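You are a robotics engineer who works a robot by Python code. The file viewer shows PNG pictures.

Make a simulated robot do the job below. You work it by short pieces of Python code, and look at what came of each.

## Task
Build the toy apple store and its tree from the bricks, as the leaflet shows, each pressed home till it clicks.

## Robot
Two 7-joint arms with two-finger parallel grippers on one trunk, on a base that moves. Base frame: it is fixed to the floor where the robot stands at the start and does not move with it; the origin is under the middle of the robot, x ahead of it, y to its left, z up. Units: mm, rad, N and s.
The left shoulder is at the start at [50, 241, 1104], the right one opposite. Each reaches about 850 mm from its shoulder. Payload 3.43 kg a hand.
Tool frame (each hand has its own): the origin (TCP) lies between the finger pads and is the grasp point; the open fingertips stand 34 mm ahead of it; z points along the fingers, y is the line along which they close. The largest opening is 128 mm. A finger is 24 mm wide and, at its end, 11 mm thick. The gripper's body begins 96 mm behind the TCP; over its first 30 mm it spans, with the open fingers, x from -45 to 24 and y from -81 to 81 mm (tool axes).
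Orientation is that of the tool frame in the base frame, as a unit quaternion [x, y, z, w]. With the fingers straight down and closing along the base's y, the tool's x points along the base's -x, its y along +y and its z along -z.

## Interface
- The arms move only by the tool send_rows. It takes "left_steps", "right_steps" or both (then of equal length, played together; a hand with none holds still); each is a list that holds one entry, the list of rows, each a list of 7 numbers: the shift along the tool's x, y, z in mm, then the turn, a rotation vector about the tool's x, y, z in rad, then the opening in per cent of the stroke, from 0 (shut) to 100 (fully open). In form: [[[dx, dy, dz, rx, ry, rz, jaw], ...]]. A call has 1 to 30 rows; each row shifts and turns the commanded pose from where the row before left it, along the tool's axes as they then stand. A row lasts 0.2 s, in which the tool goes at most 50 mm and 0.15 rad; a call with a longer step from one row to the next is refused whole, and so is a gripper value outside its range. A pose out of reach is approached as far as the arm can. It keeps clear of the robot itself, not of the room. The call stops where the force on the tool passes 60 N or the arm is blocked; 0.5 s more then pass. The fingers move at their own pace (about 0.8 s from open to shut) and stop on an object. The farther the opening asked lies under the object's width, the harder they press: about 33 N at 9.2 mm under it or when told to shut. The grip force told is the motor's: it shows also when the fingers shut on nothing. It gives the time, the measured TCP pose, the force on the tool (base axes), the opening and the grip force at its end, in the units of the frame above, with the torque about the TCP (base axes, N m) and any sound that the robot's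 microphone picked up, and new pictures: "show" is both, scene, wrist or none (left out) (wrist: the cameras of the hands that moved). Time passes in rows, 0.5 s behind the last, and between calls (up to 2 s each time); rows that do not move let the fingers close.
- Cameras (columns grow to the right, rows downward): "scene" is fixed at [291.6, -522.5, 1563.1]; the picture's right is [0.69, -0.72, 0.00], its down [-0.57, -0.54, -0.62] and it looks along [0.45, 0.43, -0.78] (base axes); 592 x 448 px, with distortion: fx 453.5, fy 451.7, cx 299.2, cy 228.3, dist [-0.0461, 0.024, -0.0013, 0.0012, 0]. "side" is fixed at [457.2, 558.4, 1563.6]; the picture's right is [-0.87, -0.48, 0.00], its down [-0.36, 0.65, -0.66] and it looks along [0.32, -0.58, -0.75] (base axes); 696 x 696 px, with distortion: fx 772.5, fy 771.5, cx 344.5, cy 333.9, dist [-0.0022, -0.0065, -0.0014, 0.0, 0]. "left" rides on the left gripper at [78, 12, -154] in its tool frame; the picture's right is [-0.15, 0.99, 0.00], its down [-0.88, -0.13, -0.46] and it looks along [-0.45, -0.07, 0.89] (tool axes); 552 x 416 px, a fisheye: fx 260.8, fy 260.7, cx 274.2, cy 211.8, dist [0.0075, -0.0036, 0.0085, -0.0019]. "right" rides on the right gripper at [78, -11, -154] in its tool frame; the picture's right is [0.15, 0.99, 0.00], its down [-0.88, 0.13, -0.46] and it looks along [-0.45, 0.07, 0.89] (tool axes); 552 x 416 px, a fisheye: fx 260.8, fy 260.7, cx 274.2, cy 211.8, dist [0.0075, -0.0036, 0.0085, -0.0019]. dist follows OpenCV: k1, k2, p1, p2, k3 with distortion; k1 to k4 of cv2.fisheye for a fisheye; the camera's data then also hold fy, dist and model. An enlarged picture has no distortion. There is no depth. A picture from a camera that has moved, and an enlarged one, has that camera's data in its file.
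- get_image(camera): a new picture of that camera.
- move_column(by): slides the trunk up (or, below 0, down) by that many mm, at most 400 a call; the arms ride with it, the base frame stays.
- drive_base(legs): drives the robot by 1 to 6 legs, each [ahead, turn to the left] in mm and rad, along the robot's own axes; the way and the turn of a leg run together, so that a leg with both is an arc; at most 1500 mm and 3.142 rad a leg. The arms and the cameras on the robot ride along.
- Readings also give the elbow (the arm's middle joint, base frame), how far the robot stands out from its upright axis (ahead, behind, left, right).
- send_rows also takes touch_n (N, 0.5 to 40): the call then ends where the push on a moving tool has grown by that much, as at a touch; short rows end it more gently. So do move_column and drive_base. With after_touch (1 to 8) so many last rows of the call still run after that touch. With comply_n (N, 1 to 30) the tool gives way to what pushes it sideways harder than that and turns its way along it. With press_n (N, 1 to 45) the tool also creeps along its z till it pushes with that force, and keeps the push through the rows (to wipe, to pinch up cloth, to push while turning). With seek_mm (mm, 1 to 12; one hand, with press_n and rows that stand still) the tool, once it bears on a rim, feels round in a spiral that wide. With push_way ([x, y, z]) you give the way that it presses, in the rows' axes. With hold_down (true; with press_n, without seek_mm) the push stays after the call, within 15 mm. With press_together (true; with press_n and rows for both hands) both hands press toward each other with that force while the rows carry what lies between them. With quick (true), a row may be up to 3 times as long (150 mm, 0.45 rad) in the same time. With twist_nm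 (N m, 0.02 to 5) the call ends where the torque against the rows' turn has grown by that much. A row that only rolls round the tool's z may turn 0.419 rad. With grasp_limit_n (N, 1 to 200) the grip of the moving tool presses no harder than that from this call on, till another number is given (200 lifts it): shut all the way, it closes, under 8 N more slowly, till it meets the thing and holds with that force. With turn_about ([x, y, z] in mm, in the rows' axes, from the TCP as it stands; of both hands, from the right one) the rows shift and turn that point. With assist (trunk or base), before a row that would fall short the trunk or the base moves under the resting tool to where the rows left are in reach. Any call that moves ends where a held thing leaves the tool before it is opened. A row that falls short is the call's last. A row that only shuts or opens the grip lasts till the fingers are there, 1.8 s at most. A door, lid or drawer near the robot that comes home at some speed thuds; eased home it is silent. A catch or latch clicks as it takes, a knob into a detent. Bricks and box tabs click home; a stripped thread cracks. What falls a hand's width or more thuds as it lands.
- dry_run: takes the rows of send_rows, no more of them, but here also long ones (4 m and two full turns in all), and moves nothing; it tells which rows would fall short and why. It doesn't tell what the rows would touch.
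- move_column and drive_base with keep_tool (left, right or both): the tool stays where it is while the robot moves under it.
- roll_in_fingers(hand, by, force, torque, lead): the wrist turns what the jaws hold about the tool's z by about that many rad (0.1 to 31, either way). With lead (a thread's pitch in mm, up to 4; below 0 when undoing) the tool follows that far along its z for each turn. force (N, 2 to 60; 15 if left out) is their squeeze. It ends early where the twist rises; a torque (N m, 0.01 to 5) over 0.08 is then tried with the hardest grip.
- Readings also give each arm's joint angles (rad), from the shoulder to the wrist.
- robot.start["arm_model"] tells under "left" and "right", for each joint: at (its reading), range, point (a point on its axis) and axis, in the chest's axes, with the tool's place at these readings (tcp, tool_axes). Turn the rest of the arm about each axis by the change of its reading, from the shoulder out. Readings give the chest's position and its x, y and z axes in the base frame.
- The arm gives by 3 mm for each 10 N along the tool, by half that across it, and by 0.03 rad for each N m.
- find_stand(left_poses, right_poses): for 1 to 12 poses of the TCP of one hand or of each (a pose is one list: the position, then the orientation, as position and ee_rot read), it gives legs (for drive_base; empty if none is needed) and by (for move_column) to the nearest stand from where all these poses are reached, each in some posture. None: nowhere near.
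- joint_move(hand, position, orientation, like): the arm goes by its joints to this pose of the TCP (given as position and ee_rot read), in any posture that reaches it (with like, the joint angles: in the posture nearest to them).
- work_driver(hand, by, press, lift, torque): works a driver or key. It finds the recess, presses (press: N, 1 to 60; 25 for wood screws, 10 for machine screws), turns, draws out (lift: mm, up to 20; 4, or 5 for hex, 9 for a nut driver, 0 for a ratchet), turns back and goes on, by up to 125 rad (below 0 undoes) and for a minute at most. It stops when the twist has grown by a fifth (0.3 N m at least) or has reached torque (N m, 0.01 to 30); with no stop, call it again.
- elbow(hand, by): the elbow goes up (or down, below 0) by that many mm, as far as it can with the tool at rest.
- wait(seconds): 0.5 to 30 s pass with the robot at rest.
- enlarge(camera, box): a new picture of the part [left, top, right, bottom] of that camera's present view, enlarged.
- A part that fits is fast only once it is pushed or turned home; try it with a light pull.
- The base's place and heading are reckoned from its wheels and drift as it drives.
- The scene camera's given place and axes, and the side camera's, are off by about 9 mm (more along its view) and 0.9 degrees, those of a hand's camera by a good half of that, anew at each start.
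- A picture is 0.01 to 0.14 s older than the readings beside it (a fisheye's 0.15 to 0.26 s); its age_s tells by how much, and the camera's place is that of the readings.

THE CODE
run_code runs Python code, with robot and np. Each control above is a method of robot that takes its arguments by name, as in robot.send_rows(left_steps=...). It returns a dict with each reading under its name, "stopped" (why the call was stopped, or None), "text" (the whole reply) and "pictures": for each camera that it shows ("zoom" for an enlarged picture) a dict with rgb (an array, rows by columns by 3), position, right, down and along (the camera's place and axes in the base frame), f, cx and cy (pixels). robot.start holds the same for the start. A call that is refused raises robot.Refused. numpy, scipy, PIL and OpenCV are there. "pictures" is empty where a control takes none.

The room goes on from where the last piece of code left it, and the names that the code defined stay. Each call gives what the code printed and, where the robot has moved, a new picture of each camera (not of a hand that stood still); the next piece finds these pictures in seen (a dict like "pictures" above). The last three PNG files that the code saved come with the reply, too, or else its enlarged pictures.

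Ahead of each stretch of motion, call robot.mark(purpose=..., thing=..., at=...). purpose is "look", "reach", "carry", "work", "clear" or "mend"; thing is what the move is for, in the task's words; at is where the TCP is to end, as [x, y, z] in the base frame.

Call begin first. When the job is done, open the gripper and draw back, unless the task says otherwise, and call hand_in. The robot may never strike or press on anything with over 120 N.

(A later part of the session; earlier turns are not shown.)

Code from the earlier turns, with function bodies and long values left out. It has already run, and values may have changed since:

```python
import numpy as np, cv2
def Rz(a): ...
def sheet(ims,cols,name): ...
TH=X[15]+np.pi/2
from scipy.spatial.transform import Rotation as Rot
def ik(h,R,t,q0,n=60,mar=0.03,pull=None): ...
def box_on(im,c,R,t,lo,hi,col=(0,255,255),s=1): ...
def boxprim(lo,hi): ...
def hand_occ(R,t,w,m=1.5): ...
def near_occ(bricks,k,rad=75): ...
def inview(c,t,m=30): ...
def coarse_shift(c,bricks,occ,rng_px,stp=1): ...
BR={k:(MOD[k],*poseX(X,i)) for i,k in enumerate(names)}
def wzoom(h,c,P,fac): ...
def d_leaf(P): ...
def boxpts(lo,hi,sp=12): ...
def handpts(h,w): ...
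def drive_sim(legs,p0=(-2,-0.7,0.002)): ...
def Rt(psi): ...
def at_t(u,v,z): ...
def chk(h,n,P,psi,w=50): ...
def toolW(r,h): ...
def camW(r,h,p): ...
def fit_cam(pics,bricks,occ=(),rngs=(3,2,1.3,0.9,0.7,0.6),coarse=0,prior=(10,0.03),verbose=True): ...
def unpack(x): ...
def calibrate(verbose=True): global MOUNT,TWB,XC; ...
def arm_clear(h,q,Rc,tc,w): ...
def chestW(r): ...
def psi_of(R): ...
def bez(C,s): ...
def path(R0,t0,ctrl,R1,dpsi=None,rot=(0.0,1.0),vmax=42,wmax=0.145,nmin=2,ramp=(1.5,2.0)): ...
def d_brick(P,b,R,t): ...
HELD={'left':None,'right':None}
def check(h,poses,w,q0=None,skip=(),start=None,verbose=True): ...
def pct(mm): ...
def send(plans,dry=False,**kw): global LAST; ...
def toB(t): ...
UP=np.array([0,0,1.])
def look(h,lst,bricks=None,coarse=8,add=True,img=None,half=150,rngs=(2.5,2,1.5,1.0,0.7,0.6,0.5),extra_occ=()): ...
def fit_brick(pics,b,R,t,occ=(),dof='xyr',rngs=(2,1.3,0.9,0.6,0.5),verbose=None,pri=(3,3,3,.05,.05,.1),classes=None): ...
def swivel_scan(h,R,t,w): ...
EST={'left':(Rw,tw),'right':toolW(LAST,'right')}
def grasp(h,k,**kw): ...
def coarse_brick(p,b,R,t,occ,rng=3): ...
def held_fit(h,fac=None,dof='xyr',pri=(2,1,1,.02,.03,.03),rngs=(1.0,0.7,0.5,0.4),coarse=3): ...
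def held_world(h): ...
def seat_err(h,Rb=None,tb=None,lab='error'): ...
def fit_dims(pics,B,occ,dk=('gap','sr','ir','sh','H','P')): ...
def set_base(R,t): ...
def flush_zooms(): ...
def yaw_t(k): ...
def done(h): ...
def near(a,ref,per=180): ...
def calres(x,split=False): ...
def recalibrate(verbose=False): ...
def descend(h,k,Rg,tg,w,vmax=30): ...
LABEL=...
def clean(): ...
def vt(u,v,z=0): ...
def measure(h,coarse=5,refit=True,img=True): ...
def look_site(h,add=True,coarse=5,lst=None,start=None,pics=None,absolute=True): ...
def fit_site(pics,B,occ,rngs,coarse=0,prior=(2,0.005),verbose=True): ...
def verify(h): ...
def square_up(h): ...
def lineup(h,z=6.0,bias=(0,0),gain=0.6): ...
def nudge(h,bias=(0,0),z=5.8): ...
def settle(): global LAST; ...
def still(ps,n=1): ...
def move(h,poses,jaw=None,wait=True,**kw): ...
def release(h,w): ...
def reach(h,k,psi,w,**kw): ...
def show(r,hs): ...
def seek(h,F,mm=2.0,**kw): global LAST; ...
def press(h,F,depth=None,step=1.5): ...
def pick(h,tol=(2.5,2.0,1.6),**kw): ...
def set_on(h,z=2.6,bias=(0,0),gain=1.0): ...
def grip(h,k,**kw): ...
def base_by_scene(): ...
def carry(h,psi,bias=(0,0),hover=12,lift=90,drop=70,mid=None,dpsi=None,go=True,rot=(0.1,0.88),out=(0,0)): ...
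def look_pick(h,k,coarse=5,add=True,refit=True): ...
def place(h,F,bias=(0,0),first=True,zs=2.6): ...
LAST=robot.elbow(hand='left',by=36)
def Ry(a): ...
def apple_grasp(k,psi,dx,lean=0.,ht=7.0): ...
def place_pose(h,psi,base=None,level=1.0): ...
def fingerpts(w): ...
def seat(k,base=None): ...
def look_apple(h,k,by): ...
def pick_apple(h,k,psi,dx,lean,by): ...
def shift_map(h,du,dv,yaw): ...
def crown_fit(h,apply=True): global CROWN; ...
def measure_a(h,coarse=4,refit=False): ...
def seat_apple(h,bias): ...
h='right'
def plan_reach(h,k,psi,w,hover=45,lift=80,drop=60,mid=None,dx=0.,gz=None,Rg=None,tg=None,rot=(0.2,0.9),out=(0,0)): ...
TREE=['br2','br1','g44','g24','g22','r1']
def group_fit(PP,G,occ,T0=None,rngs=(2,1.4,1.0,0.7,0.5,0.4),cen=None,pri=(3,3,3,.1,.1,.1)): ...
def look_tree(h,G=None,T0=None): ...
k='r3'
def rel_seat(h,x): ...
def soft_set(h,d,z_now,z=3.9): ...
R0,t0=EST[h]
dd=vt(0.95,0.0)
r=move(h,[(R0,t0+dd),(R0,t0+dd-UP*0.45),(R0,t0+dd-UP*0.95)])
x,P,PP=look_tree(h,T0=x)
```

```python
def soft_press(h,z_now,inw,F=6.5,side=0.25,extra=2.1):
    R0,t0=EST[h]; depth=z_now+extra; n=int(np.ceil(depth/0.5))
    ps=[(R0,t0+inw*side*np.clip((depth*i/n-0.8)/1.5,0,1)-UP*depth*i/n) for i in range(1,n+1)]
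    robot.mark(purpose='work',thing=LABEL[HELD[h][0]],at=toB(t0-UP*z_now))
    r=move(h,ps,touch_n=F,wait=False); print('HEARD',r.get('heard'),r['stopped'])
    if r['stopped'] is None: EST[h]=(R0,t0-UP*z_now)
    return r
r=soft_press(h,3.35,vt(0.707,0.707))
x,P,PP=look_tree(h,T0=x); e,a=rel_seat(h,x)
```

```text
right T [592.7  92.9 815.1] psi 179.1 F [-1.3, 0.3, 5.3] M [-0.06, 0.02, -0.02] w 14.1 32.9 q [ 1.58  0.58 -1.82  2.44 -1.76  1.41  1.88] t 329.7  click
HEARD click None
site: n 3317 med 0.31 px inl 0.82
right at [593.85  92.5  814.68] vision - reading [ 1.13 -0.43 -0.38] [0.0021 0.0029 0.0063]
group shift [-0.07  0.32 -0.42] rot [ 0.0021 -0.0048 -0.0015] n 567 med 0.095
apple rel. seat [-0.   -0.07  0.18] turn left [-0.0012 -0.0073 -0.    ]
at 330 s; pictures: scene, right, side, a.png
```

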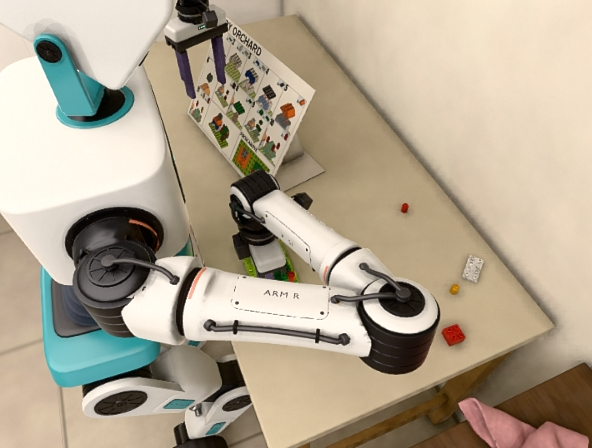

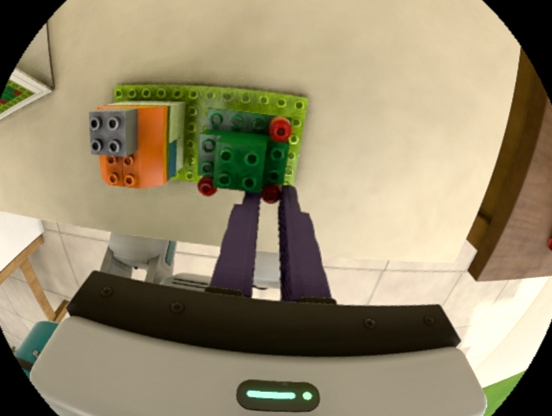

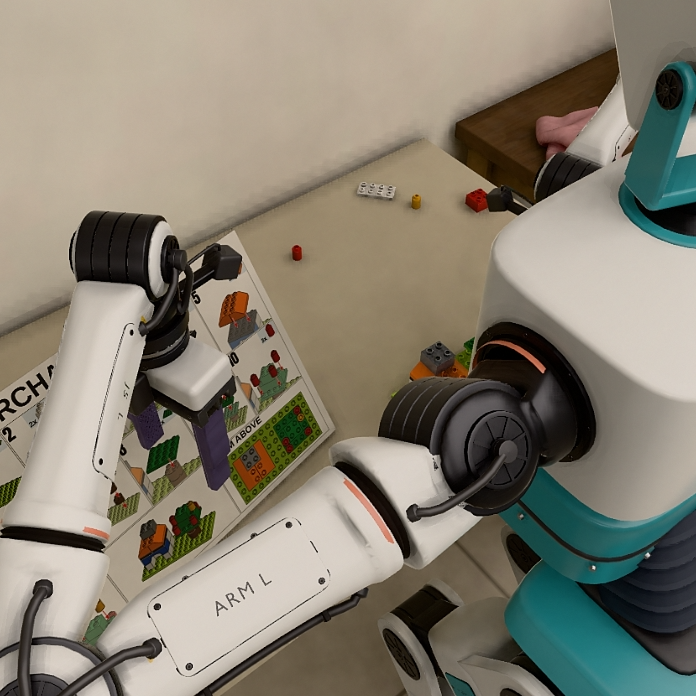

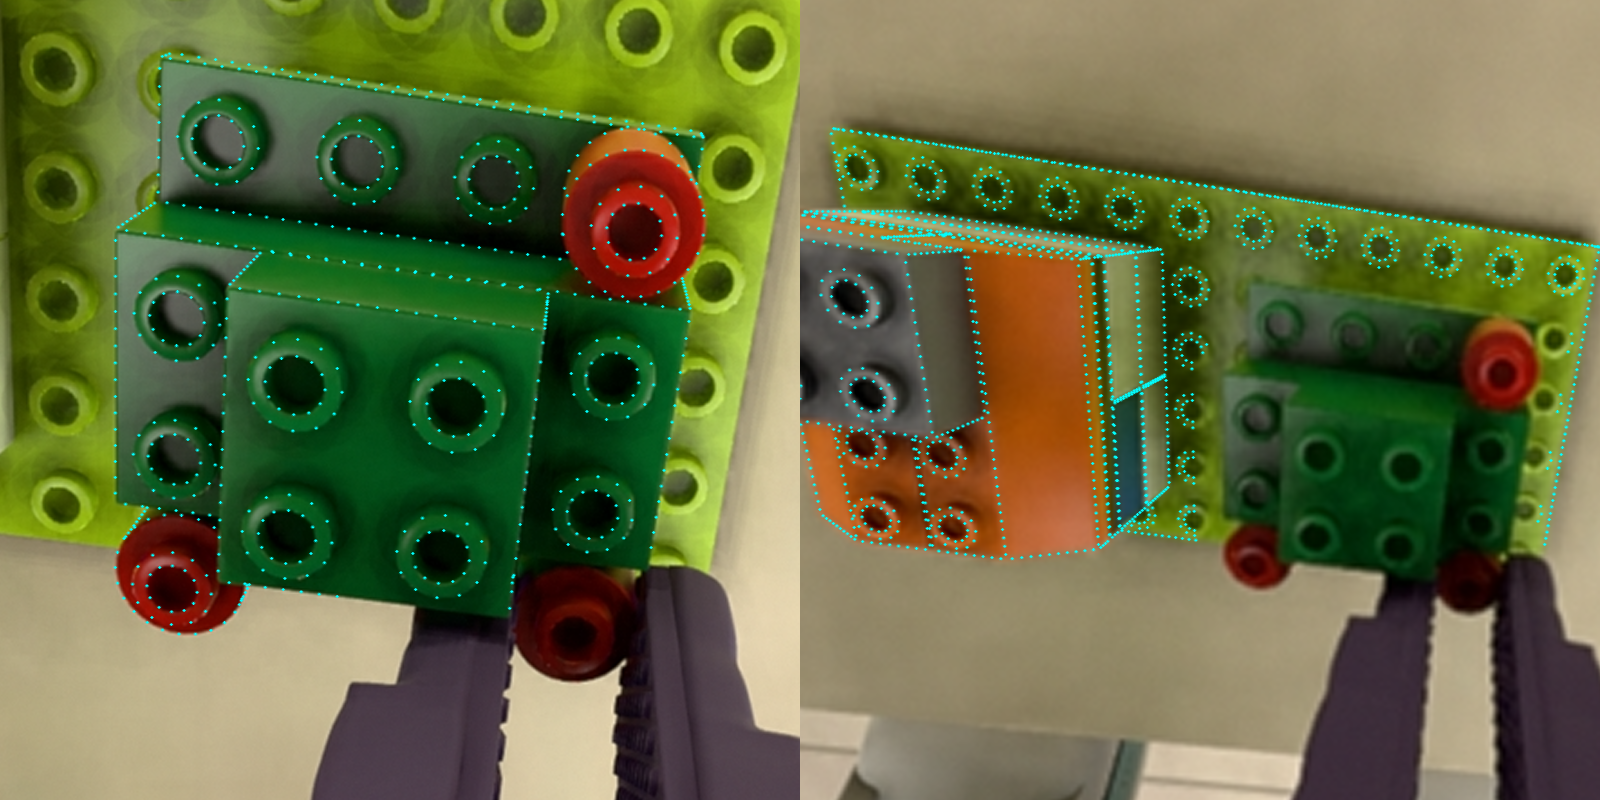

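```python
def let_go(h,w=23):
    R0,t0=EST[h]; k=HELD[h][0]; f=LAST[h+'_ft_force'][2]; t1=t0+UP*max(0,f*0.28)
    robot.mark(purpose='clear',thing=LABEL[k],at=toB(t0))
    r=move(h,[(R0,t1),(R0,t1)],[0.,pct(w)],wait=False) if f>2 else move(h,[(R0,t0)],pct(w),wait=False)
    assert r[h+'_grip_width']>w-2.5; done(h); EST[h]=(R0,t0); TREE.append(k); return r
r=let_go(h); print(r.get('heard'))
k='yel'; Rg,tg=apple_grasp(k,-110,6.3,0)
KW=dict(hover=38,lift=105,drop=70,Rg=Rg,tg=tg,mid=[at_t(640,60,915),at_t(850,0,890)],out=(-3,0),rot=(0.25,0.9))
ps,jaws,c=plan_reach(h,k,-110,28,**KW)
print([(Rz(TH).T@p[1]).round(0).tolist() for p in ps],[round(psi_of(p[0])) for p in ps]); ok=send({h:(ps,jaws,EST[h])},dry=True)
```

```text
right T [592.8  93.  815.2] psi 179.1 F [0.6, -0.1, -0.1] M [0.0, 0.05, 0.02] w 23.4 0.0 q [ 1.58  0.58 -1.82  2.44 -1.76  1.41  1.88] t 330.6  
None
right rows 17 ik err 0.0 leaflet: hand 253 arm 306 fingers (1.9, 'g22', 0) held (999, '') end q [ 1.49  0.39 -1.66  0.8  -1.54  1.43 -0.82] elbow z 1077
[[594.0, 93.0, 821.0], [593.0, 92.0, 842.0], [595.0, 91.0, 875.0], [609.0, 84.0, 893.0], [628.0, 76.0, 900.0], [653.0, 66.0, 903.0], [683.0, 55.0, 902.0], [715.0, 43.0, 900.0], [749.0, 31.0, 896.0], [784.0, 19.0, 891.0], [819.0, 7.0, 884.0], [854.0, -5.0, 876.0], [890.0, -17.0, 866.0], [924.0, -29.0, 852.0], [953.0, -40.0, 831.0], [963.0, -43.0, 809.0], [964.0, -44.0, 801.0]] [-181, -181, -181, -174, -167, -159, -152, -145, -139, -133, -128, -123, -118, -113, -110, -110, -110]
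dry: every row is in reach
at 331 s; pictures: scene, right, side
```

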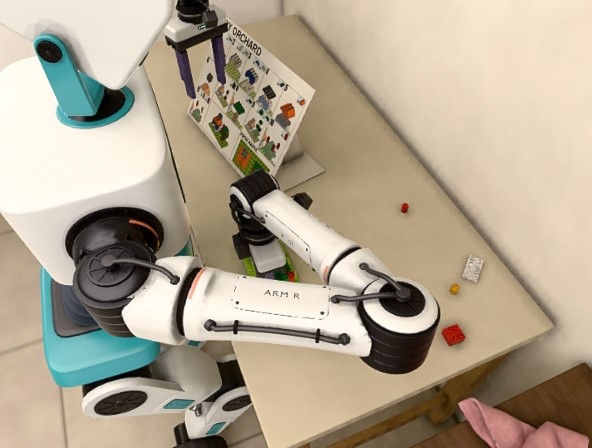

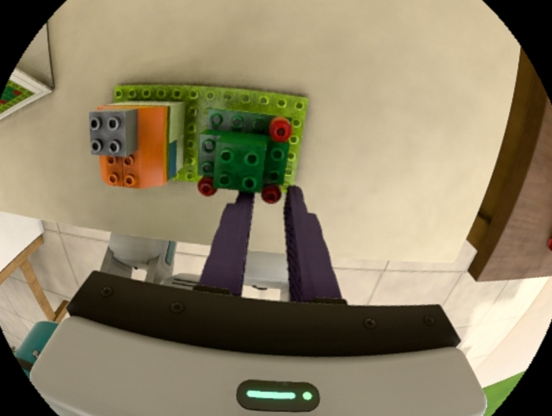

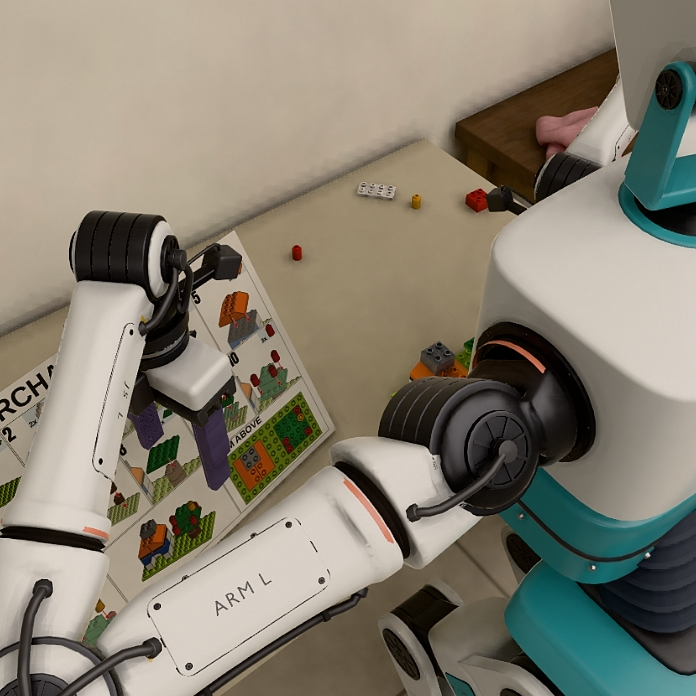

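```python
KW['out']=(-7,0)
r=reach(h,k,-110,28,**KW); print(r.get('heard'))
im1=look_apple(h,k,'loose'); sheet([im1],1,'a.png')
```

```text
right rows 17 ik err 0.0 leaflet: hand 253 arm 307 fingers (2.0, 'g22', 0) held (999, '') end q [ 1.49  0.39 -1.66  0.8  -1.54  1.43 -0.82] elbow z 1077
dry: every row is in reach
right T [963.2 -45.4 802.9] psi -110.4 F [0.5, -0.6, 0.6] M [-0.01, -0.02, 0.04] w 28.4 0.0 q [ 1.47  0.39 -1.63  0.81 -1.58  1.44 -0.8 ] t 334.5  
None
coarse [0. 0.] 1.69
fit_cam n 809 med px 0.27 inl 0.85 dx [ 0.05 -0.51 -0.55] [0.0025 0.0008 0.0016]
right vision - reading [ 0.11 -0.17 -0.67] [0.002  0.0018 0.0016]
right at [963.2  -45.61 802.11] yel in tool [ 8.93 -0.3  80.9 ] ['wpl']
yel n 85 med 0.086 inl 0.95 shift(T) [-0.05  0.03  0.  ] [0. 0. 0.]
apple moved in the map by [ 0.07 -0.16  0.  ]
at 335 s; pictures: scene, right, side, a.png
```

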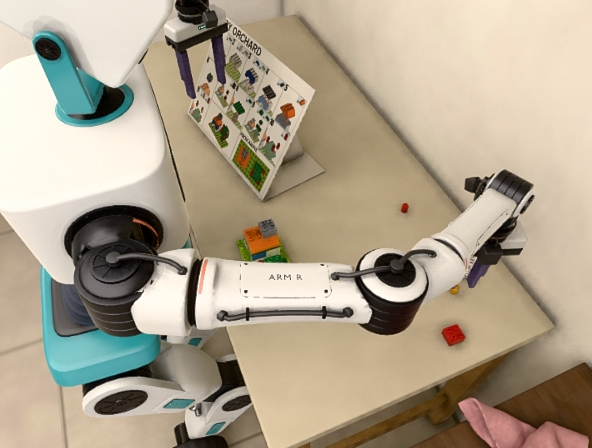

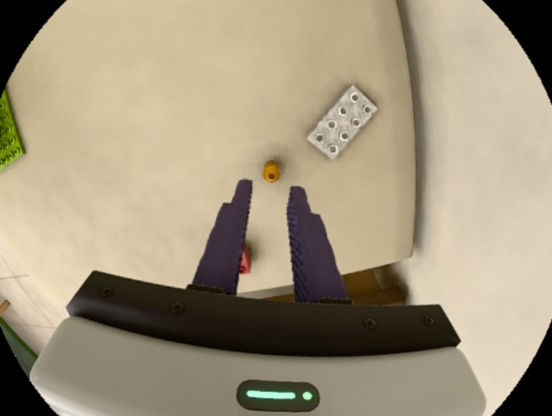

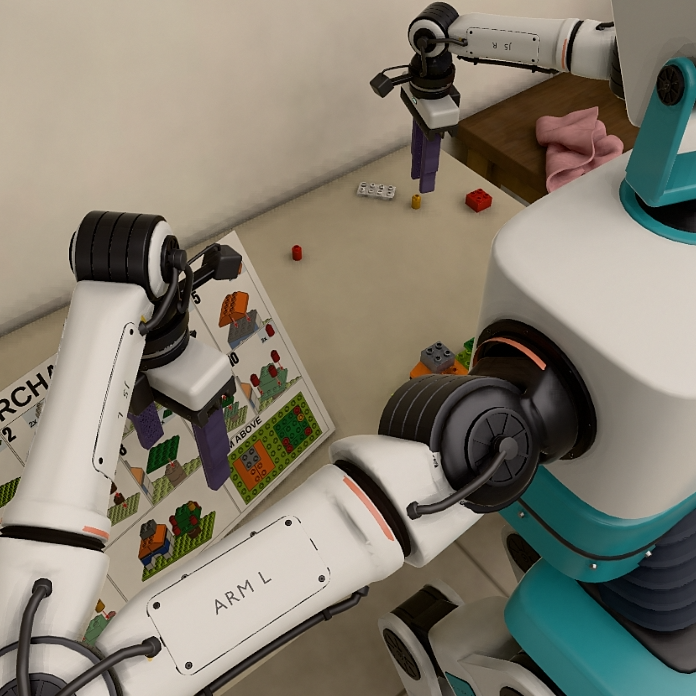

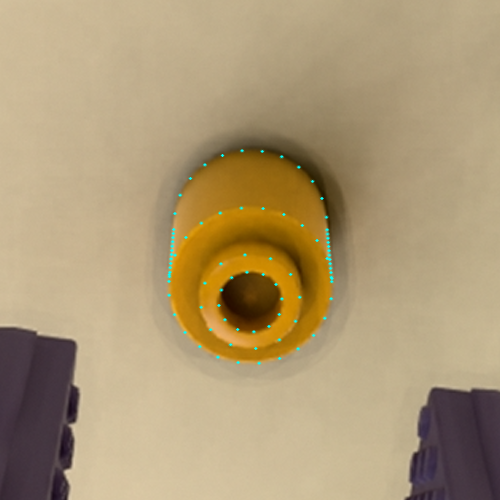

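```python
r=pick_apple(h,k,-110,6.3,0,'loose')
print(HELD[h])
CK=dict(bias=(0,-6),hover=10,lift=80,drop=60,mid=[at_t(800,20,900),at_t(650,70,900)])
carry(h,-90,go=False,**CK)
```

```text
coarse [0. 0.] 1.7
fit_cam n 817 med px 0.29 inl 0.84 dx [-0.14 -1.05 -0.39] [0.0048 0.0003 0.0026]
right vision - reading [ 0.17 -0.42 -0.7 ] [0.0043 0.0022 0.0026]
right at [963.26 -45.85 802.09] yel in tool [ 8.85 -0.22 80.89] ['wpl']
yel n 84 med 0.082 inl 0.98 shift(T) [ 0.03 -0.07  0.  ] [0. 0. 0.]
apple moved in the map by [ 0.03 -0.07  0.  ]
right rows 4 ik err 0.0 leaflet: hand 344 arm 393 fingers (6.2, 'yel', 2) held (999, '') end q [ 1.41  0.36 -1.64  0.74 -1.58  1.37 -0.85] elbow z 1058
right T [963.5 -45.2 762.9] psi -109.9 F [0.3, 0.7, -0.4] M [-0.01, 0.01, -0.01] w 28.4 0.1 q [ 1.41  0.35 -1.64  0.74 -1.59  1.38 -0.84] t 336.0  
coarse [-1.   2.1] 1.77
fit_cam n 736 med px 0.27 inl 0.86 dx [ 1.09 -0.32  0.78] [ 0.0075 -0.0002  0.0017]
right vision - reading [0.83 1.17 0.26] [0.0069 0.0028 0.0017]
right at [964.28 -44.11 763.34] yel in tool [ 6.6  -0.38 42.17] ['wpl']
yel n 86 med 0.070 inl 0.95 shift(T) [0.02 0.01 0.  ] [0. 0. 0.]
apple moved in the map by [0.02 0.01 0.  ]
to go [ 0.22 -0.28 -0.32]
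right T [963.5 -45.4 763.2] psi -109.9 F [-0.3, 0.2, -0.3] M [-0.02, 0.03, -0.02] w 14.6 32.9 q [ 1.41  0.35 -1.64  0.74 -1.59  1.38 -0.84] t 337.3  
held n 85 med 0.074 inl 0.92 shift(T) [-0.   -0.09  0.  ] [0. 0. 0.]
  (6 dof) n 86 med 0.071 inl 0.92 shift(T) [-0.13 -0.47 -1.34] [ 0.0063 -0.0028 -0.0115]
in tool [ 6.65 -0.12 42.17] z axis [-0.0022 -0.     -1.    ] yaw 180.00
('yel', array([[-9.99997606e-01, -1.42811223e-16, -2.18832235e-03],
       [ 8.84251739e-18,  1.00000000e+00, -7.21210863e-17],
       [ 2.18832235e-03,  7.22171835e-17, -9.99997606e-01]]), array([ 6.64637607, -0.1202336 , 42.16734552]))
right rows 14 ik err 0.0 leaflet: hand 234 arm 304 fingers (8.8, 'g22', 13) held (5.9, 'g24', 13) end q [ 1.56  0.66 -1.66  2.35 -1.65  1.51  0.11] elbow z 1102
dry: every row is in reach
end psi -90.5
[[964.0, -44.0, 773.0], [957.0, -41.0, 800.0], [931.0, -31.0, 826.0], [899.0, -19.0, 844.0], [865.0, -7.0, 857.0], [831.0, 6.0, 868.0], [796.0, 19.0, 877.0], [760.0, 32.0, 884.0], [725.0, 45.0, 889.0], [689.0, 58.0, 892.0], [653.0, 71.0, 890.0], [634.0, 79.0, 869.0], [633.0, 80.0, 850.0], [633.0, 80.0, 844.0]]
at 337 s; pictures: scene, right, side, a.png
```

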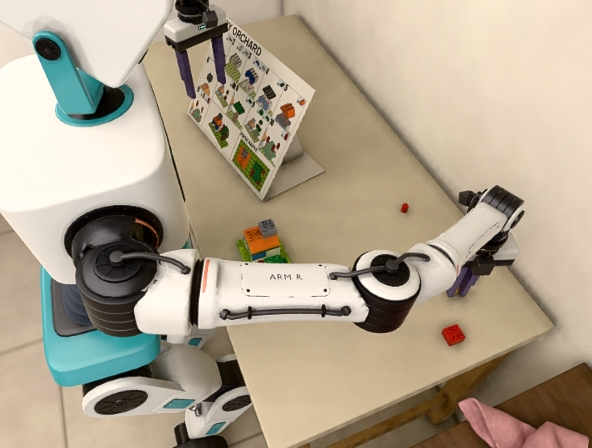

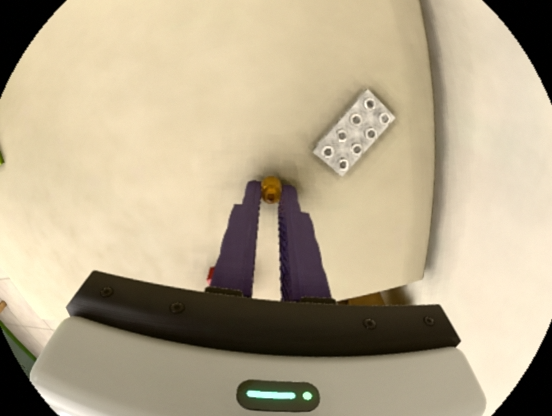

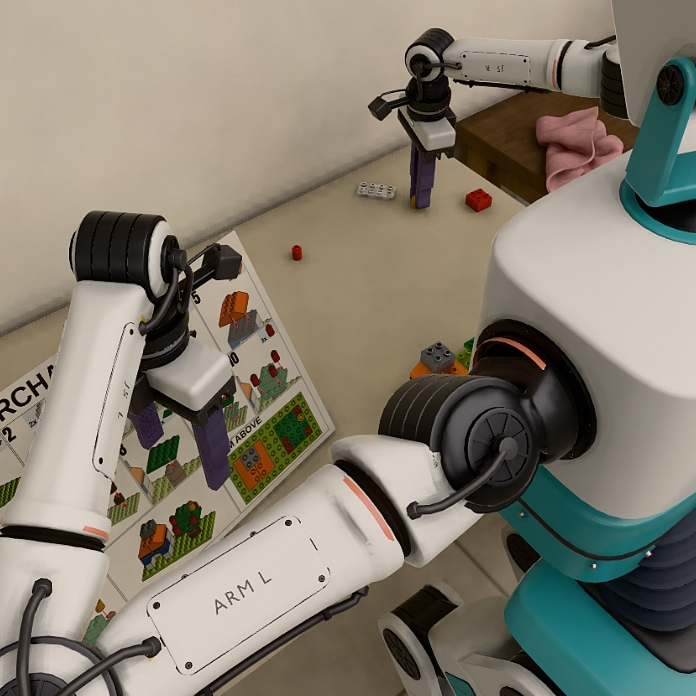

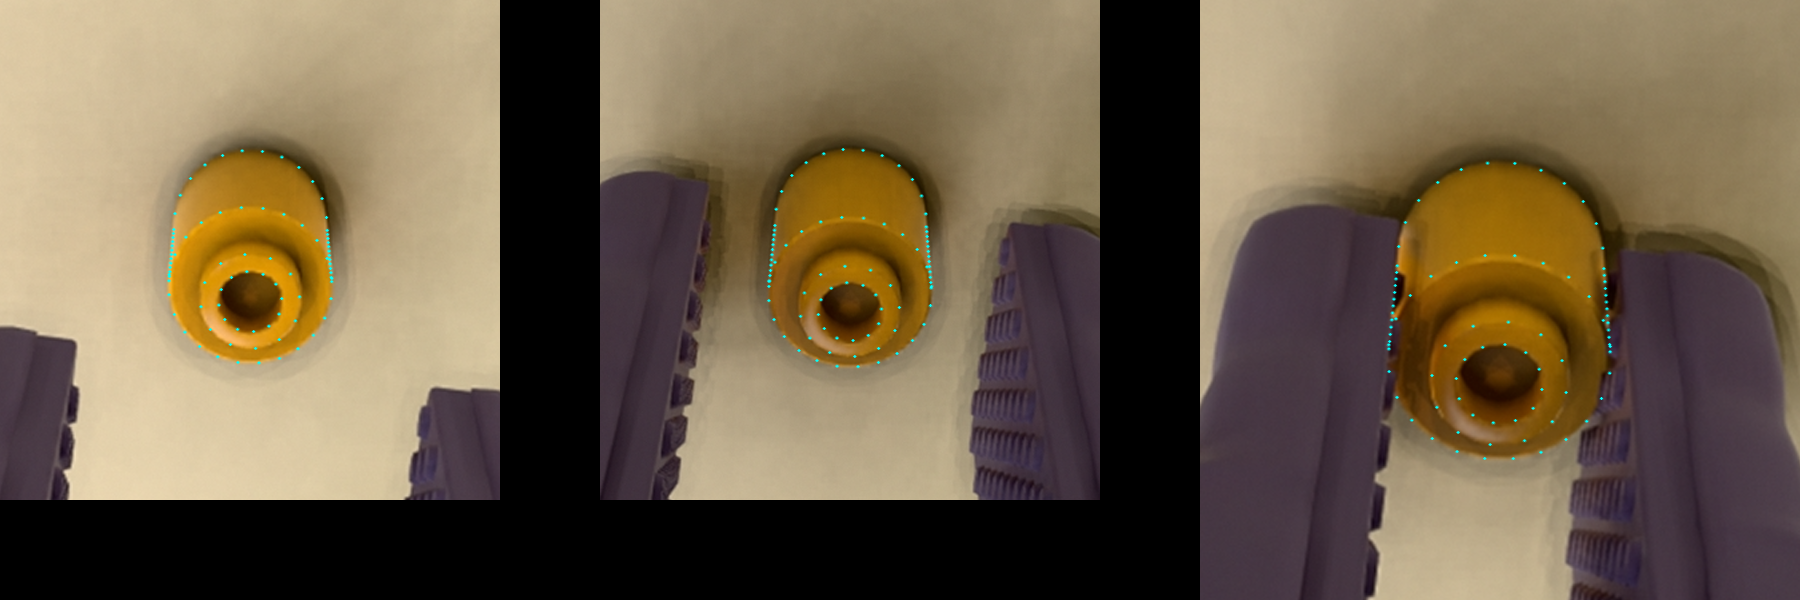

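```python
r=carry(h,-90,**CK); print(r.get('heard'))
e,yw=measure_a(h,5,True)
```

```text
right rows 14 ik err 0.0 leaflet: hand 234 arm 304 fingers (8.8, 'g22', 13) held (5.9, 'g24', 13) end q [ 1.56  0.66 -1.66  2.35 -1.65  1.51  0.11] elbow z 1102
dry: every row is in reach
end psi -90.5
right T [631.1  82.4 844.5] psi -90.9 F [-0.9, -0.2, 0.1] M [0.0, 0.02, 0.02] w 14.6 32.7 q [ 1.61  0.66 -1.7   2.36 -1.62  1.48  0.13] t 340.5  
None
site: n 4498 med 0.39 px inl 0.76
right at [632.8   82.13 844.71] last step 0.05 vision - reading [ 1.91 -0.17  0.26] [0.0059 0.0035 0.0068]
crown shift [-0.03  0.14  0.3 ] n 645 med 0.098
held n 85 med 0.075 inl 0.92 shift(T) [-0.02  0.09  0.  ] [0. 0. 0.]
  (6 dof) n 85 med 0.040 inl 0.89 shift(T) [ 0.04 -0.48 -1.3 ] [ 0.0095  0.0044 -0.012 ]
in tool [ 6.74 -0.14 42.17] z axis [-0.0022 -0.     -1.    ] yaw 180.00
error u,v,z [ 0.2  -3.27 10.69] yaw 0.0000 tilt [ 0.0004 -0.0058]
at 341 s; pictures: scene, right, side, a.png
```

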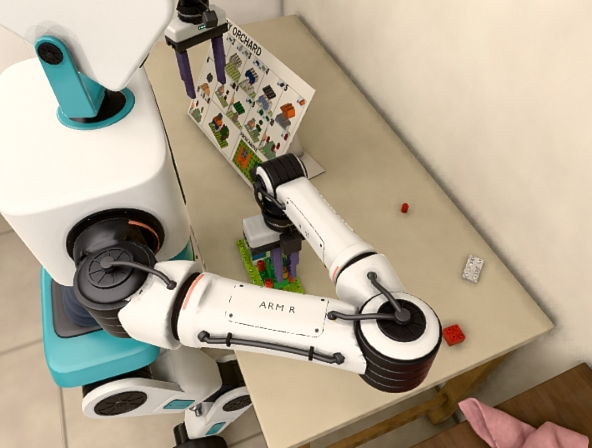

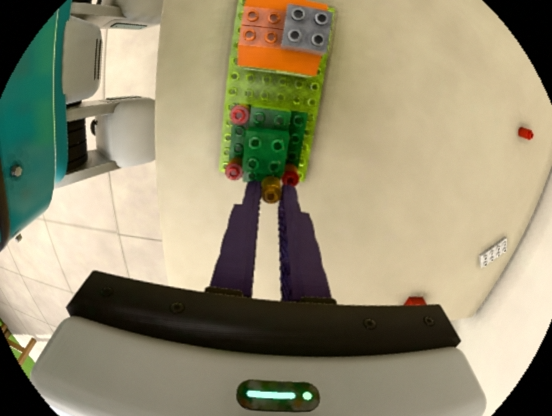

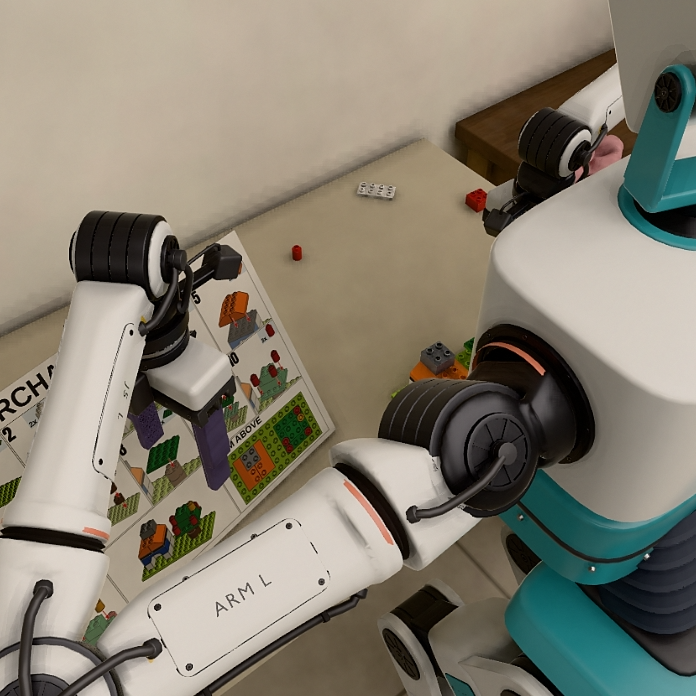

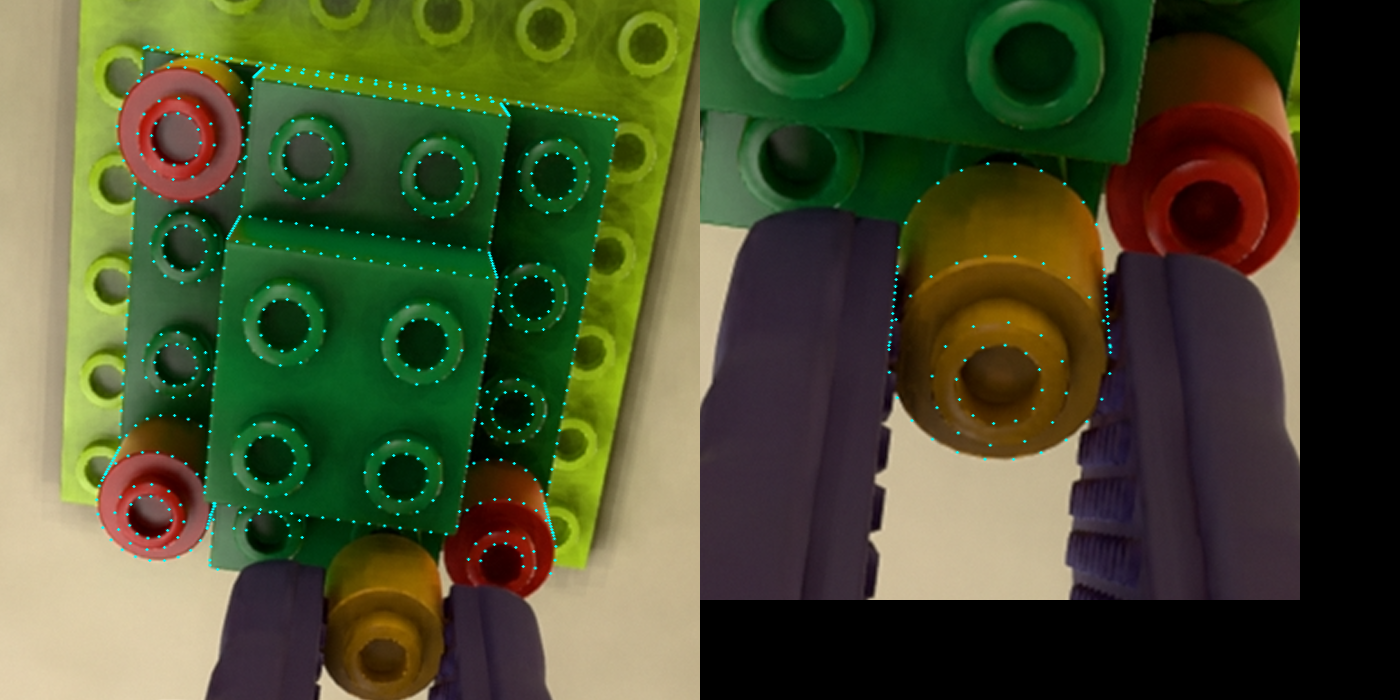

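```python
lineup(h,z=5.7,bias=(0,-0.4)); print('force',(Rz(TH).T@np.array(LAST[h+'_mean force'])).round(2))
x,P,PP=look_tree(h,T0=np.zeros(6)); e,a=rel_seat(h,x)
```

```text
right T [631.3  83.7 840.5] psi -90.9 F [0.3, -0.2, -0.3] M [0.01, -0.02, -0.01] w 14.6 33.0 q [ 1.6   0.64 -1.71  2.35 -1.64  1.47  0.14] t 341.7  
force [ 0.08 -0.1   0.02]
site: n 2902 med 0.25 px inl 0.82
right at [632.51  85.22 840.  ] vision - reading [ 1.24  1.78 -0.55] [-0.0001  0.0021  0.0064]
group shift [ 0.06  0.29 -0.28] rot [-0.0044 -0.0054  0.0001] n 612 med 0.084
apple rel. seat [ 0.04 -0.84  6.07] turn left [-0.0043 -0.0043 -0.    ]
at 342 s; pictures: scene, right, side, a.png
```

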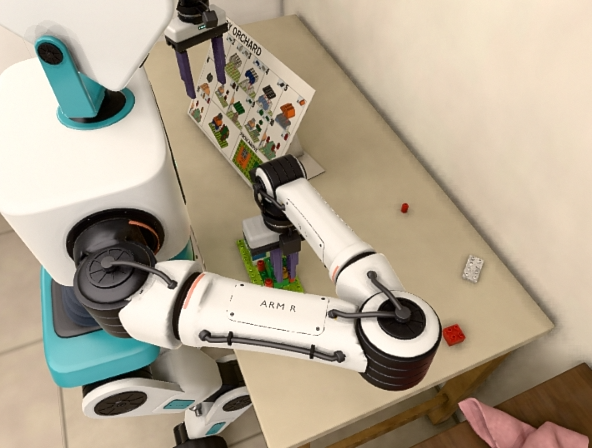

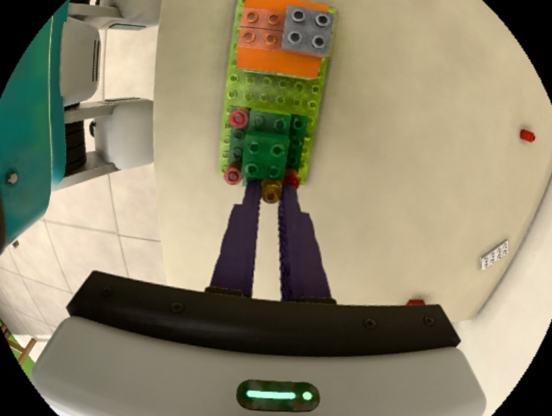

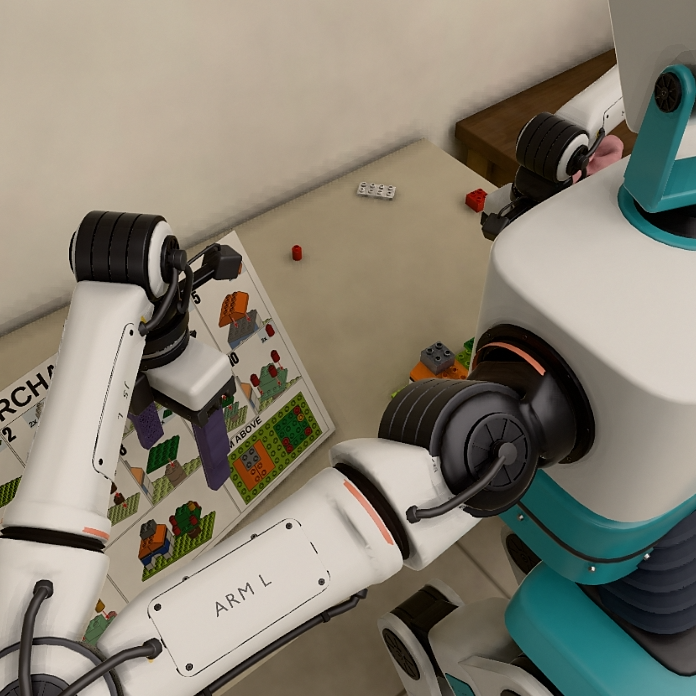

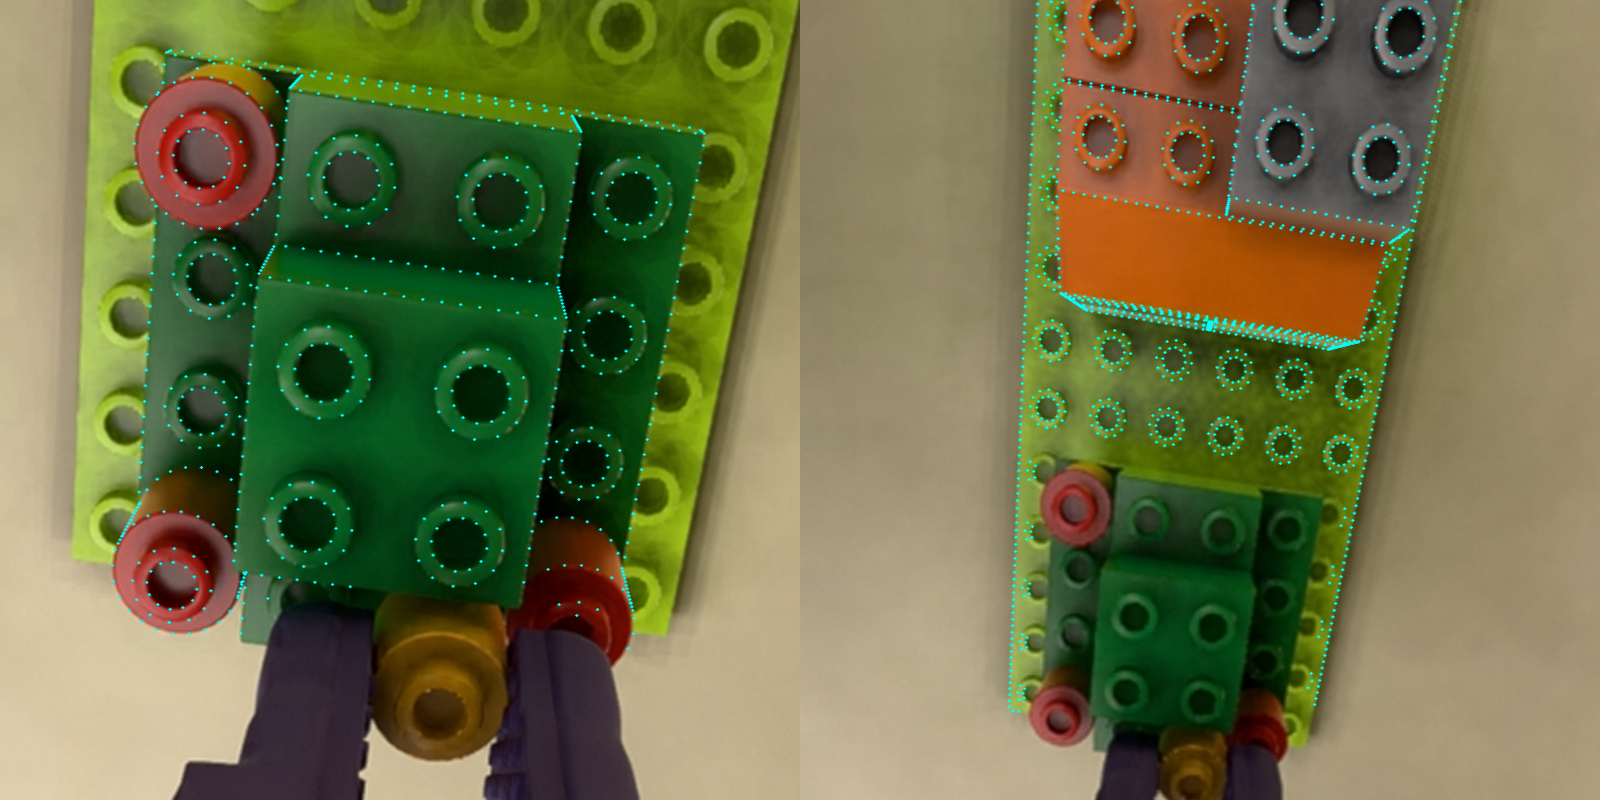

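```python
soft_set(h,(-0.05,0.95),6.07,z=3.6)
x,P,PP=look_tree(h,T0=x); e,a=rel_seat(h,x)
```

```text
right T [630.9  84.7 838.2] psi -90.9 F [0.6, 0.4, 1.9] M [-0.02, -0.01, 0.01] w 14.6 33.0 q [ 1.6   0.64 -1.71  2.35 -1.65  1.47  0.14] t 343.0  
force [ 0.45 -0.47  1.46] None
site: n 2862 med 0.28 px inl 0.81
right at [632.47  86.2  837.49] vision - reading [ 1.53  1.49 -0.66] [-0.0002  0.0019  0.0042]
group shift [ 0.12  0.29 -0.11] rot [-0.0047 -0.0053  0.0002] n 601 med 0.080
apple rel. seat [-0.03  0.13  3.39] turn left [-0.0045 -0.004  -0.    ]
at 344 s; pictures: scene, side, a.png
```

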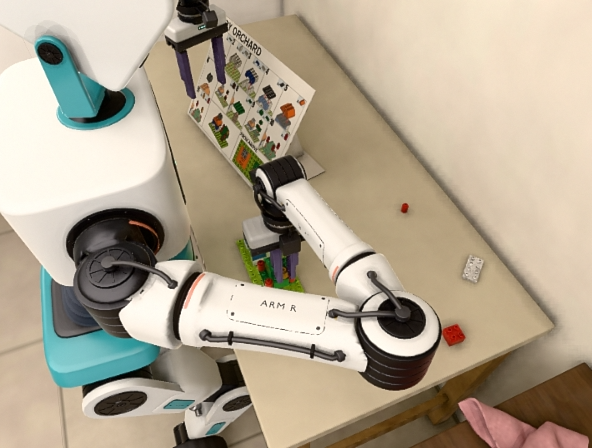

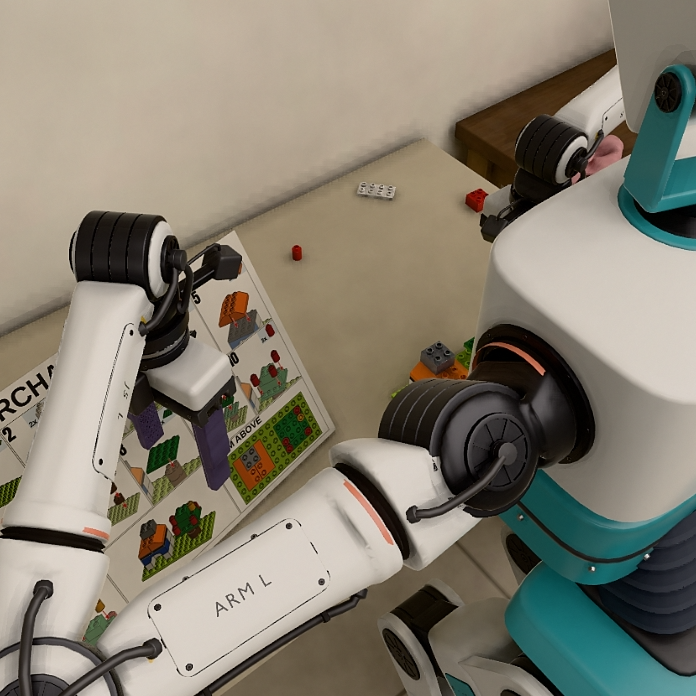

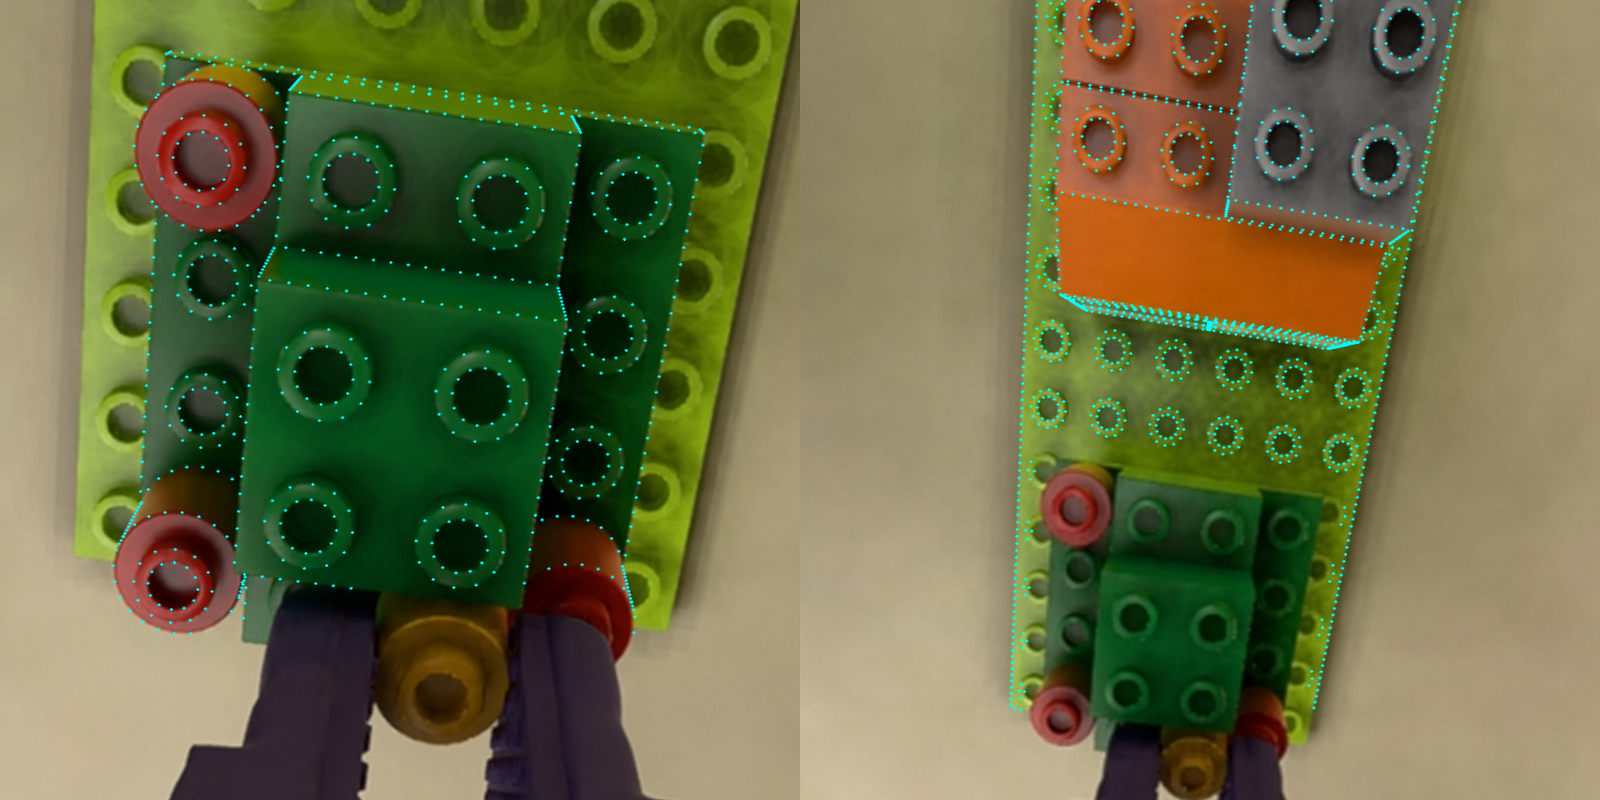

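```python
r=soft_press(h,3.39,vt(-0.3,0.95),F=5.5,side=0.08,extra=1.6)
x,P,PP=look_tree(h,T0=x); e,a=rel_seat(h,x)
```

```text
right T [631.8  85.1 833.3] psi -90.9 F [-0.4, 0.6, 3.9] M [0.06, 0.0, 0.01] w 14.6 33.3 q [ 1.59  0.65 -1.72  2.35 -1.66  1.46  0.13] t 345.9  click
HEARD click None
site: n 2839 med 0.26 px inl 0.82
right at [632.48  86.18 834.32] vision - reading [0.72 1.11 1.07] [-0.003   0.0004  0.0048]
group shift [ 0.13  0.28 -0.06] rot [-0.004  -0.0049  0.0001] n 608 med 0.087
apple rel. seat [-0.    0.14  0.18] turn left [-0.0038 -0.0026 -0.    ]
at 346 s; pictures: scene, right, side, a.png
```

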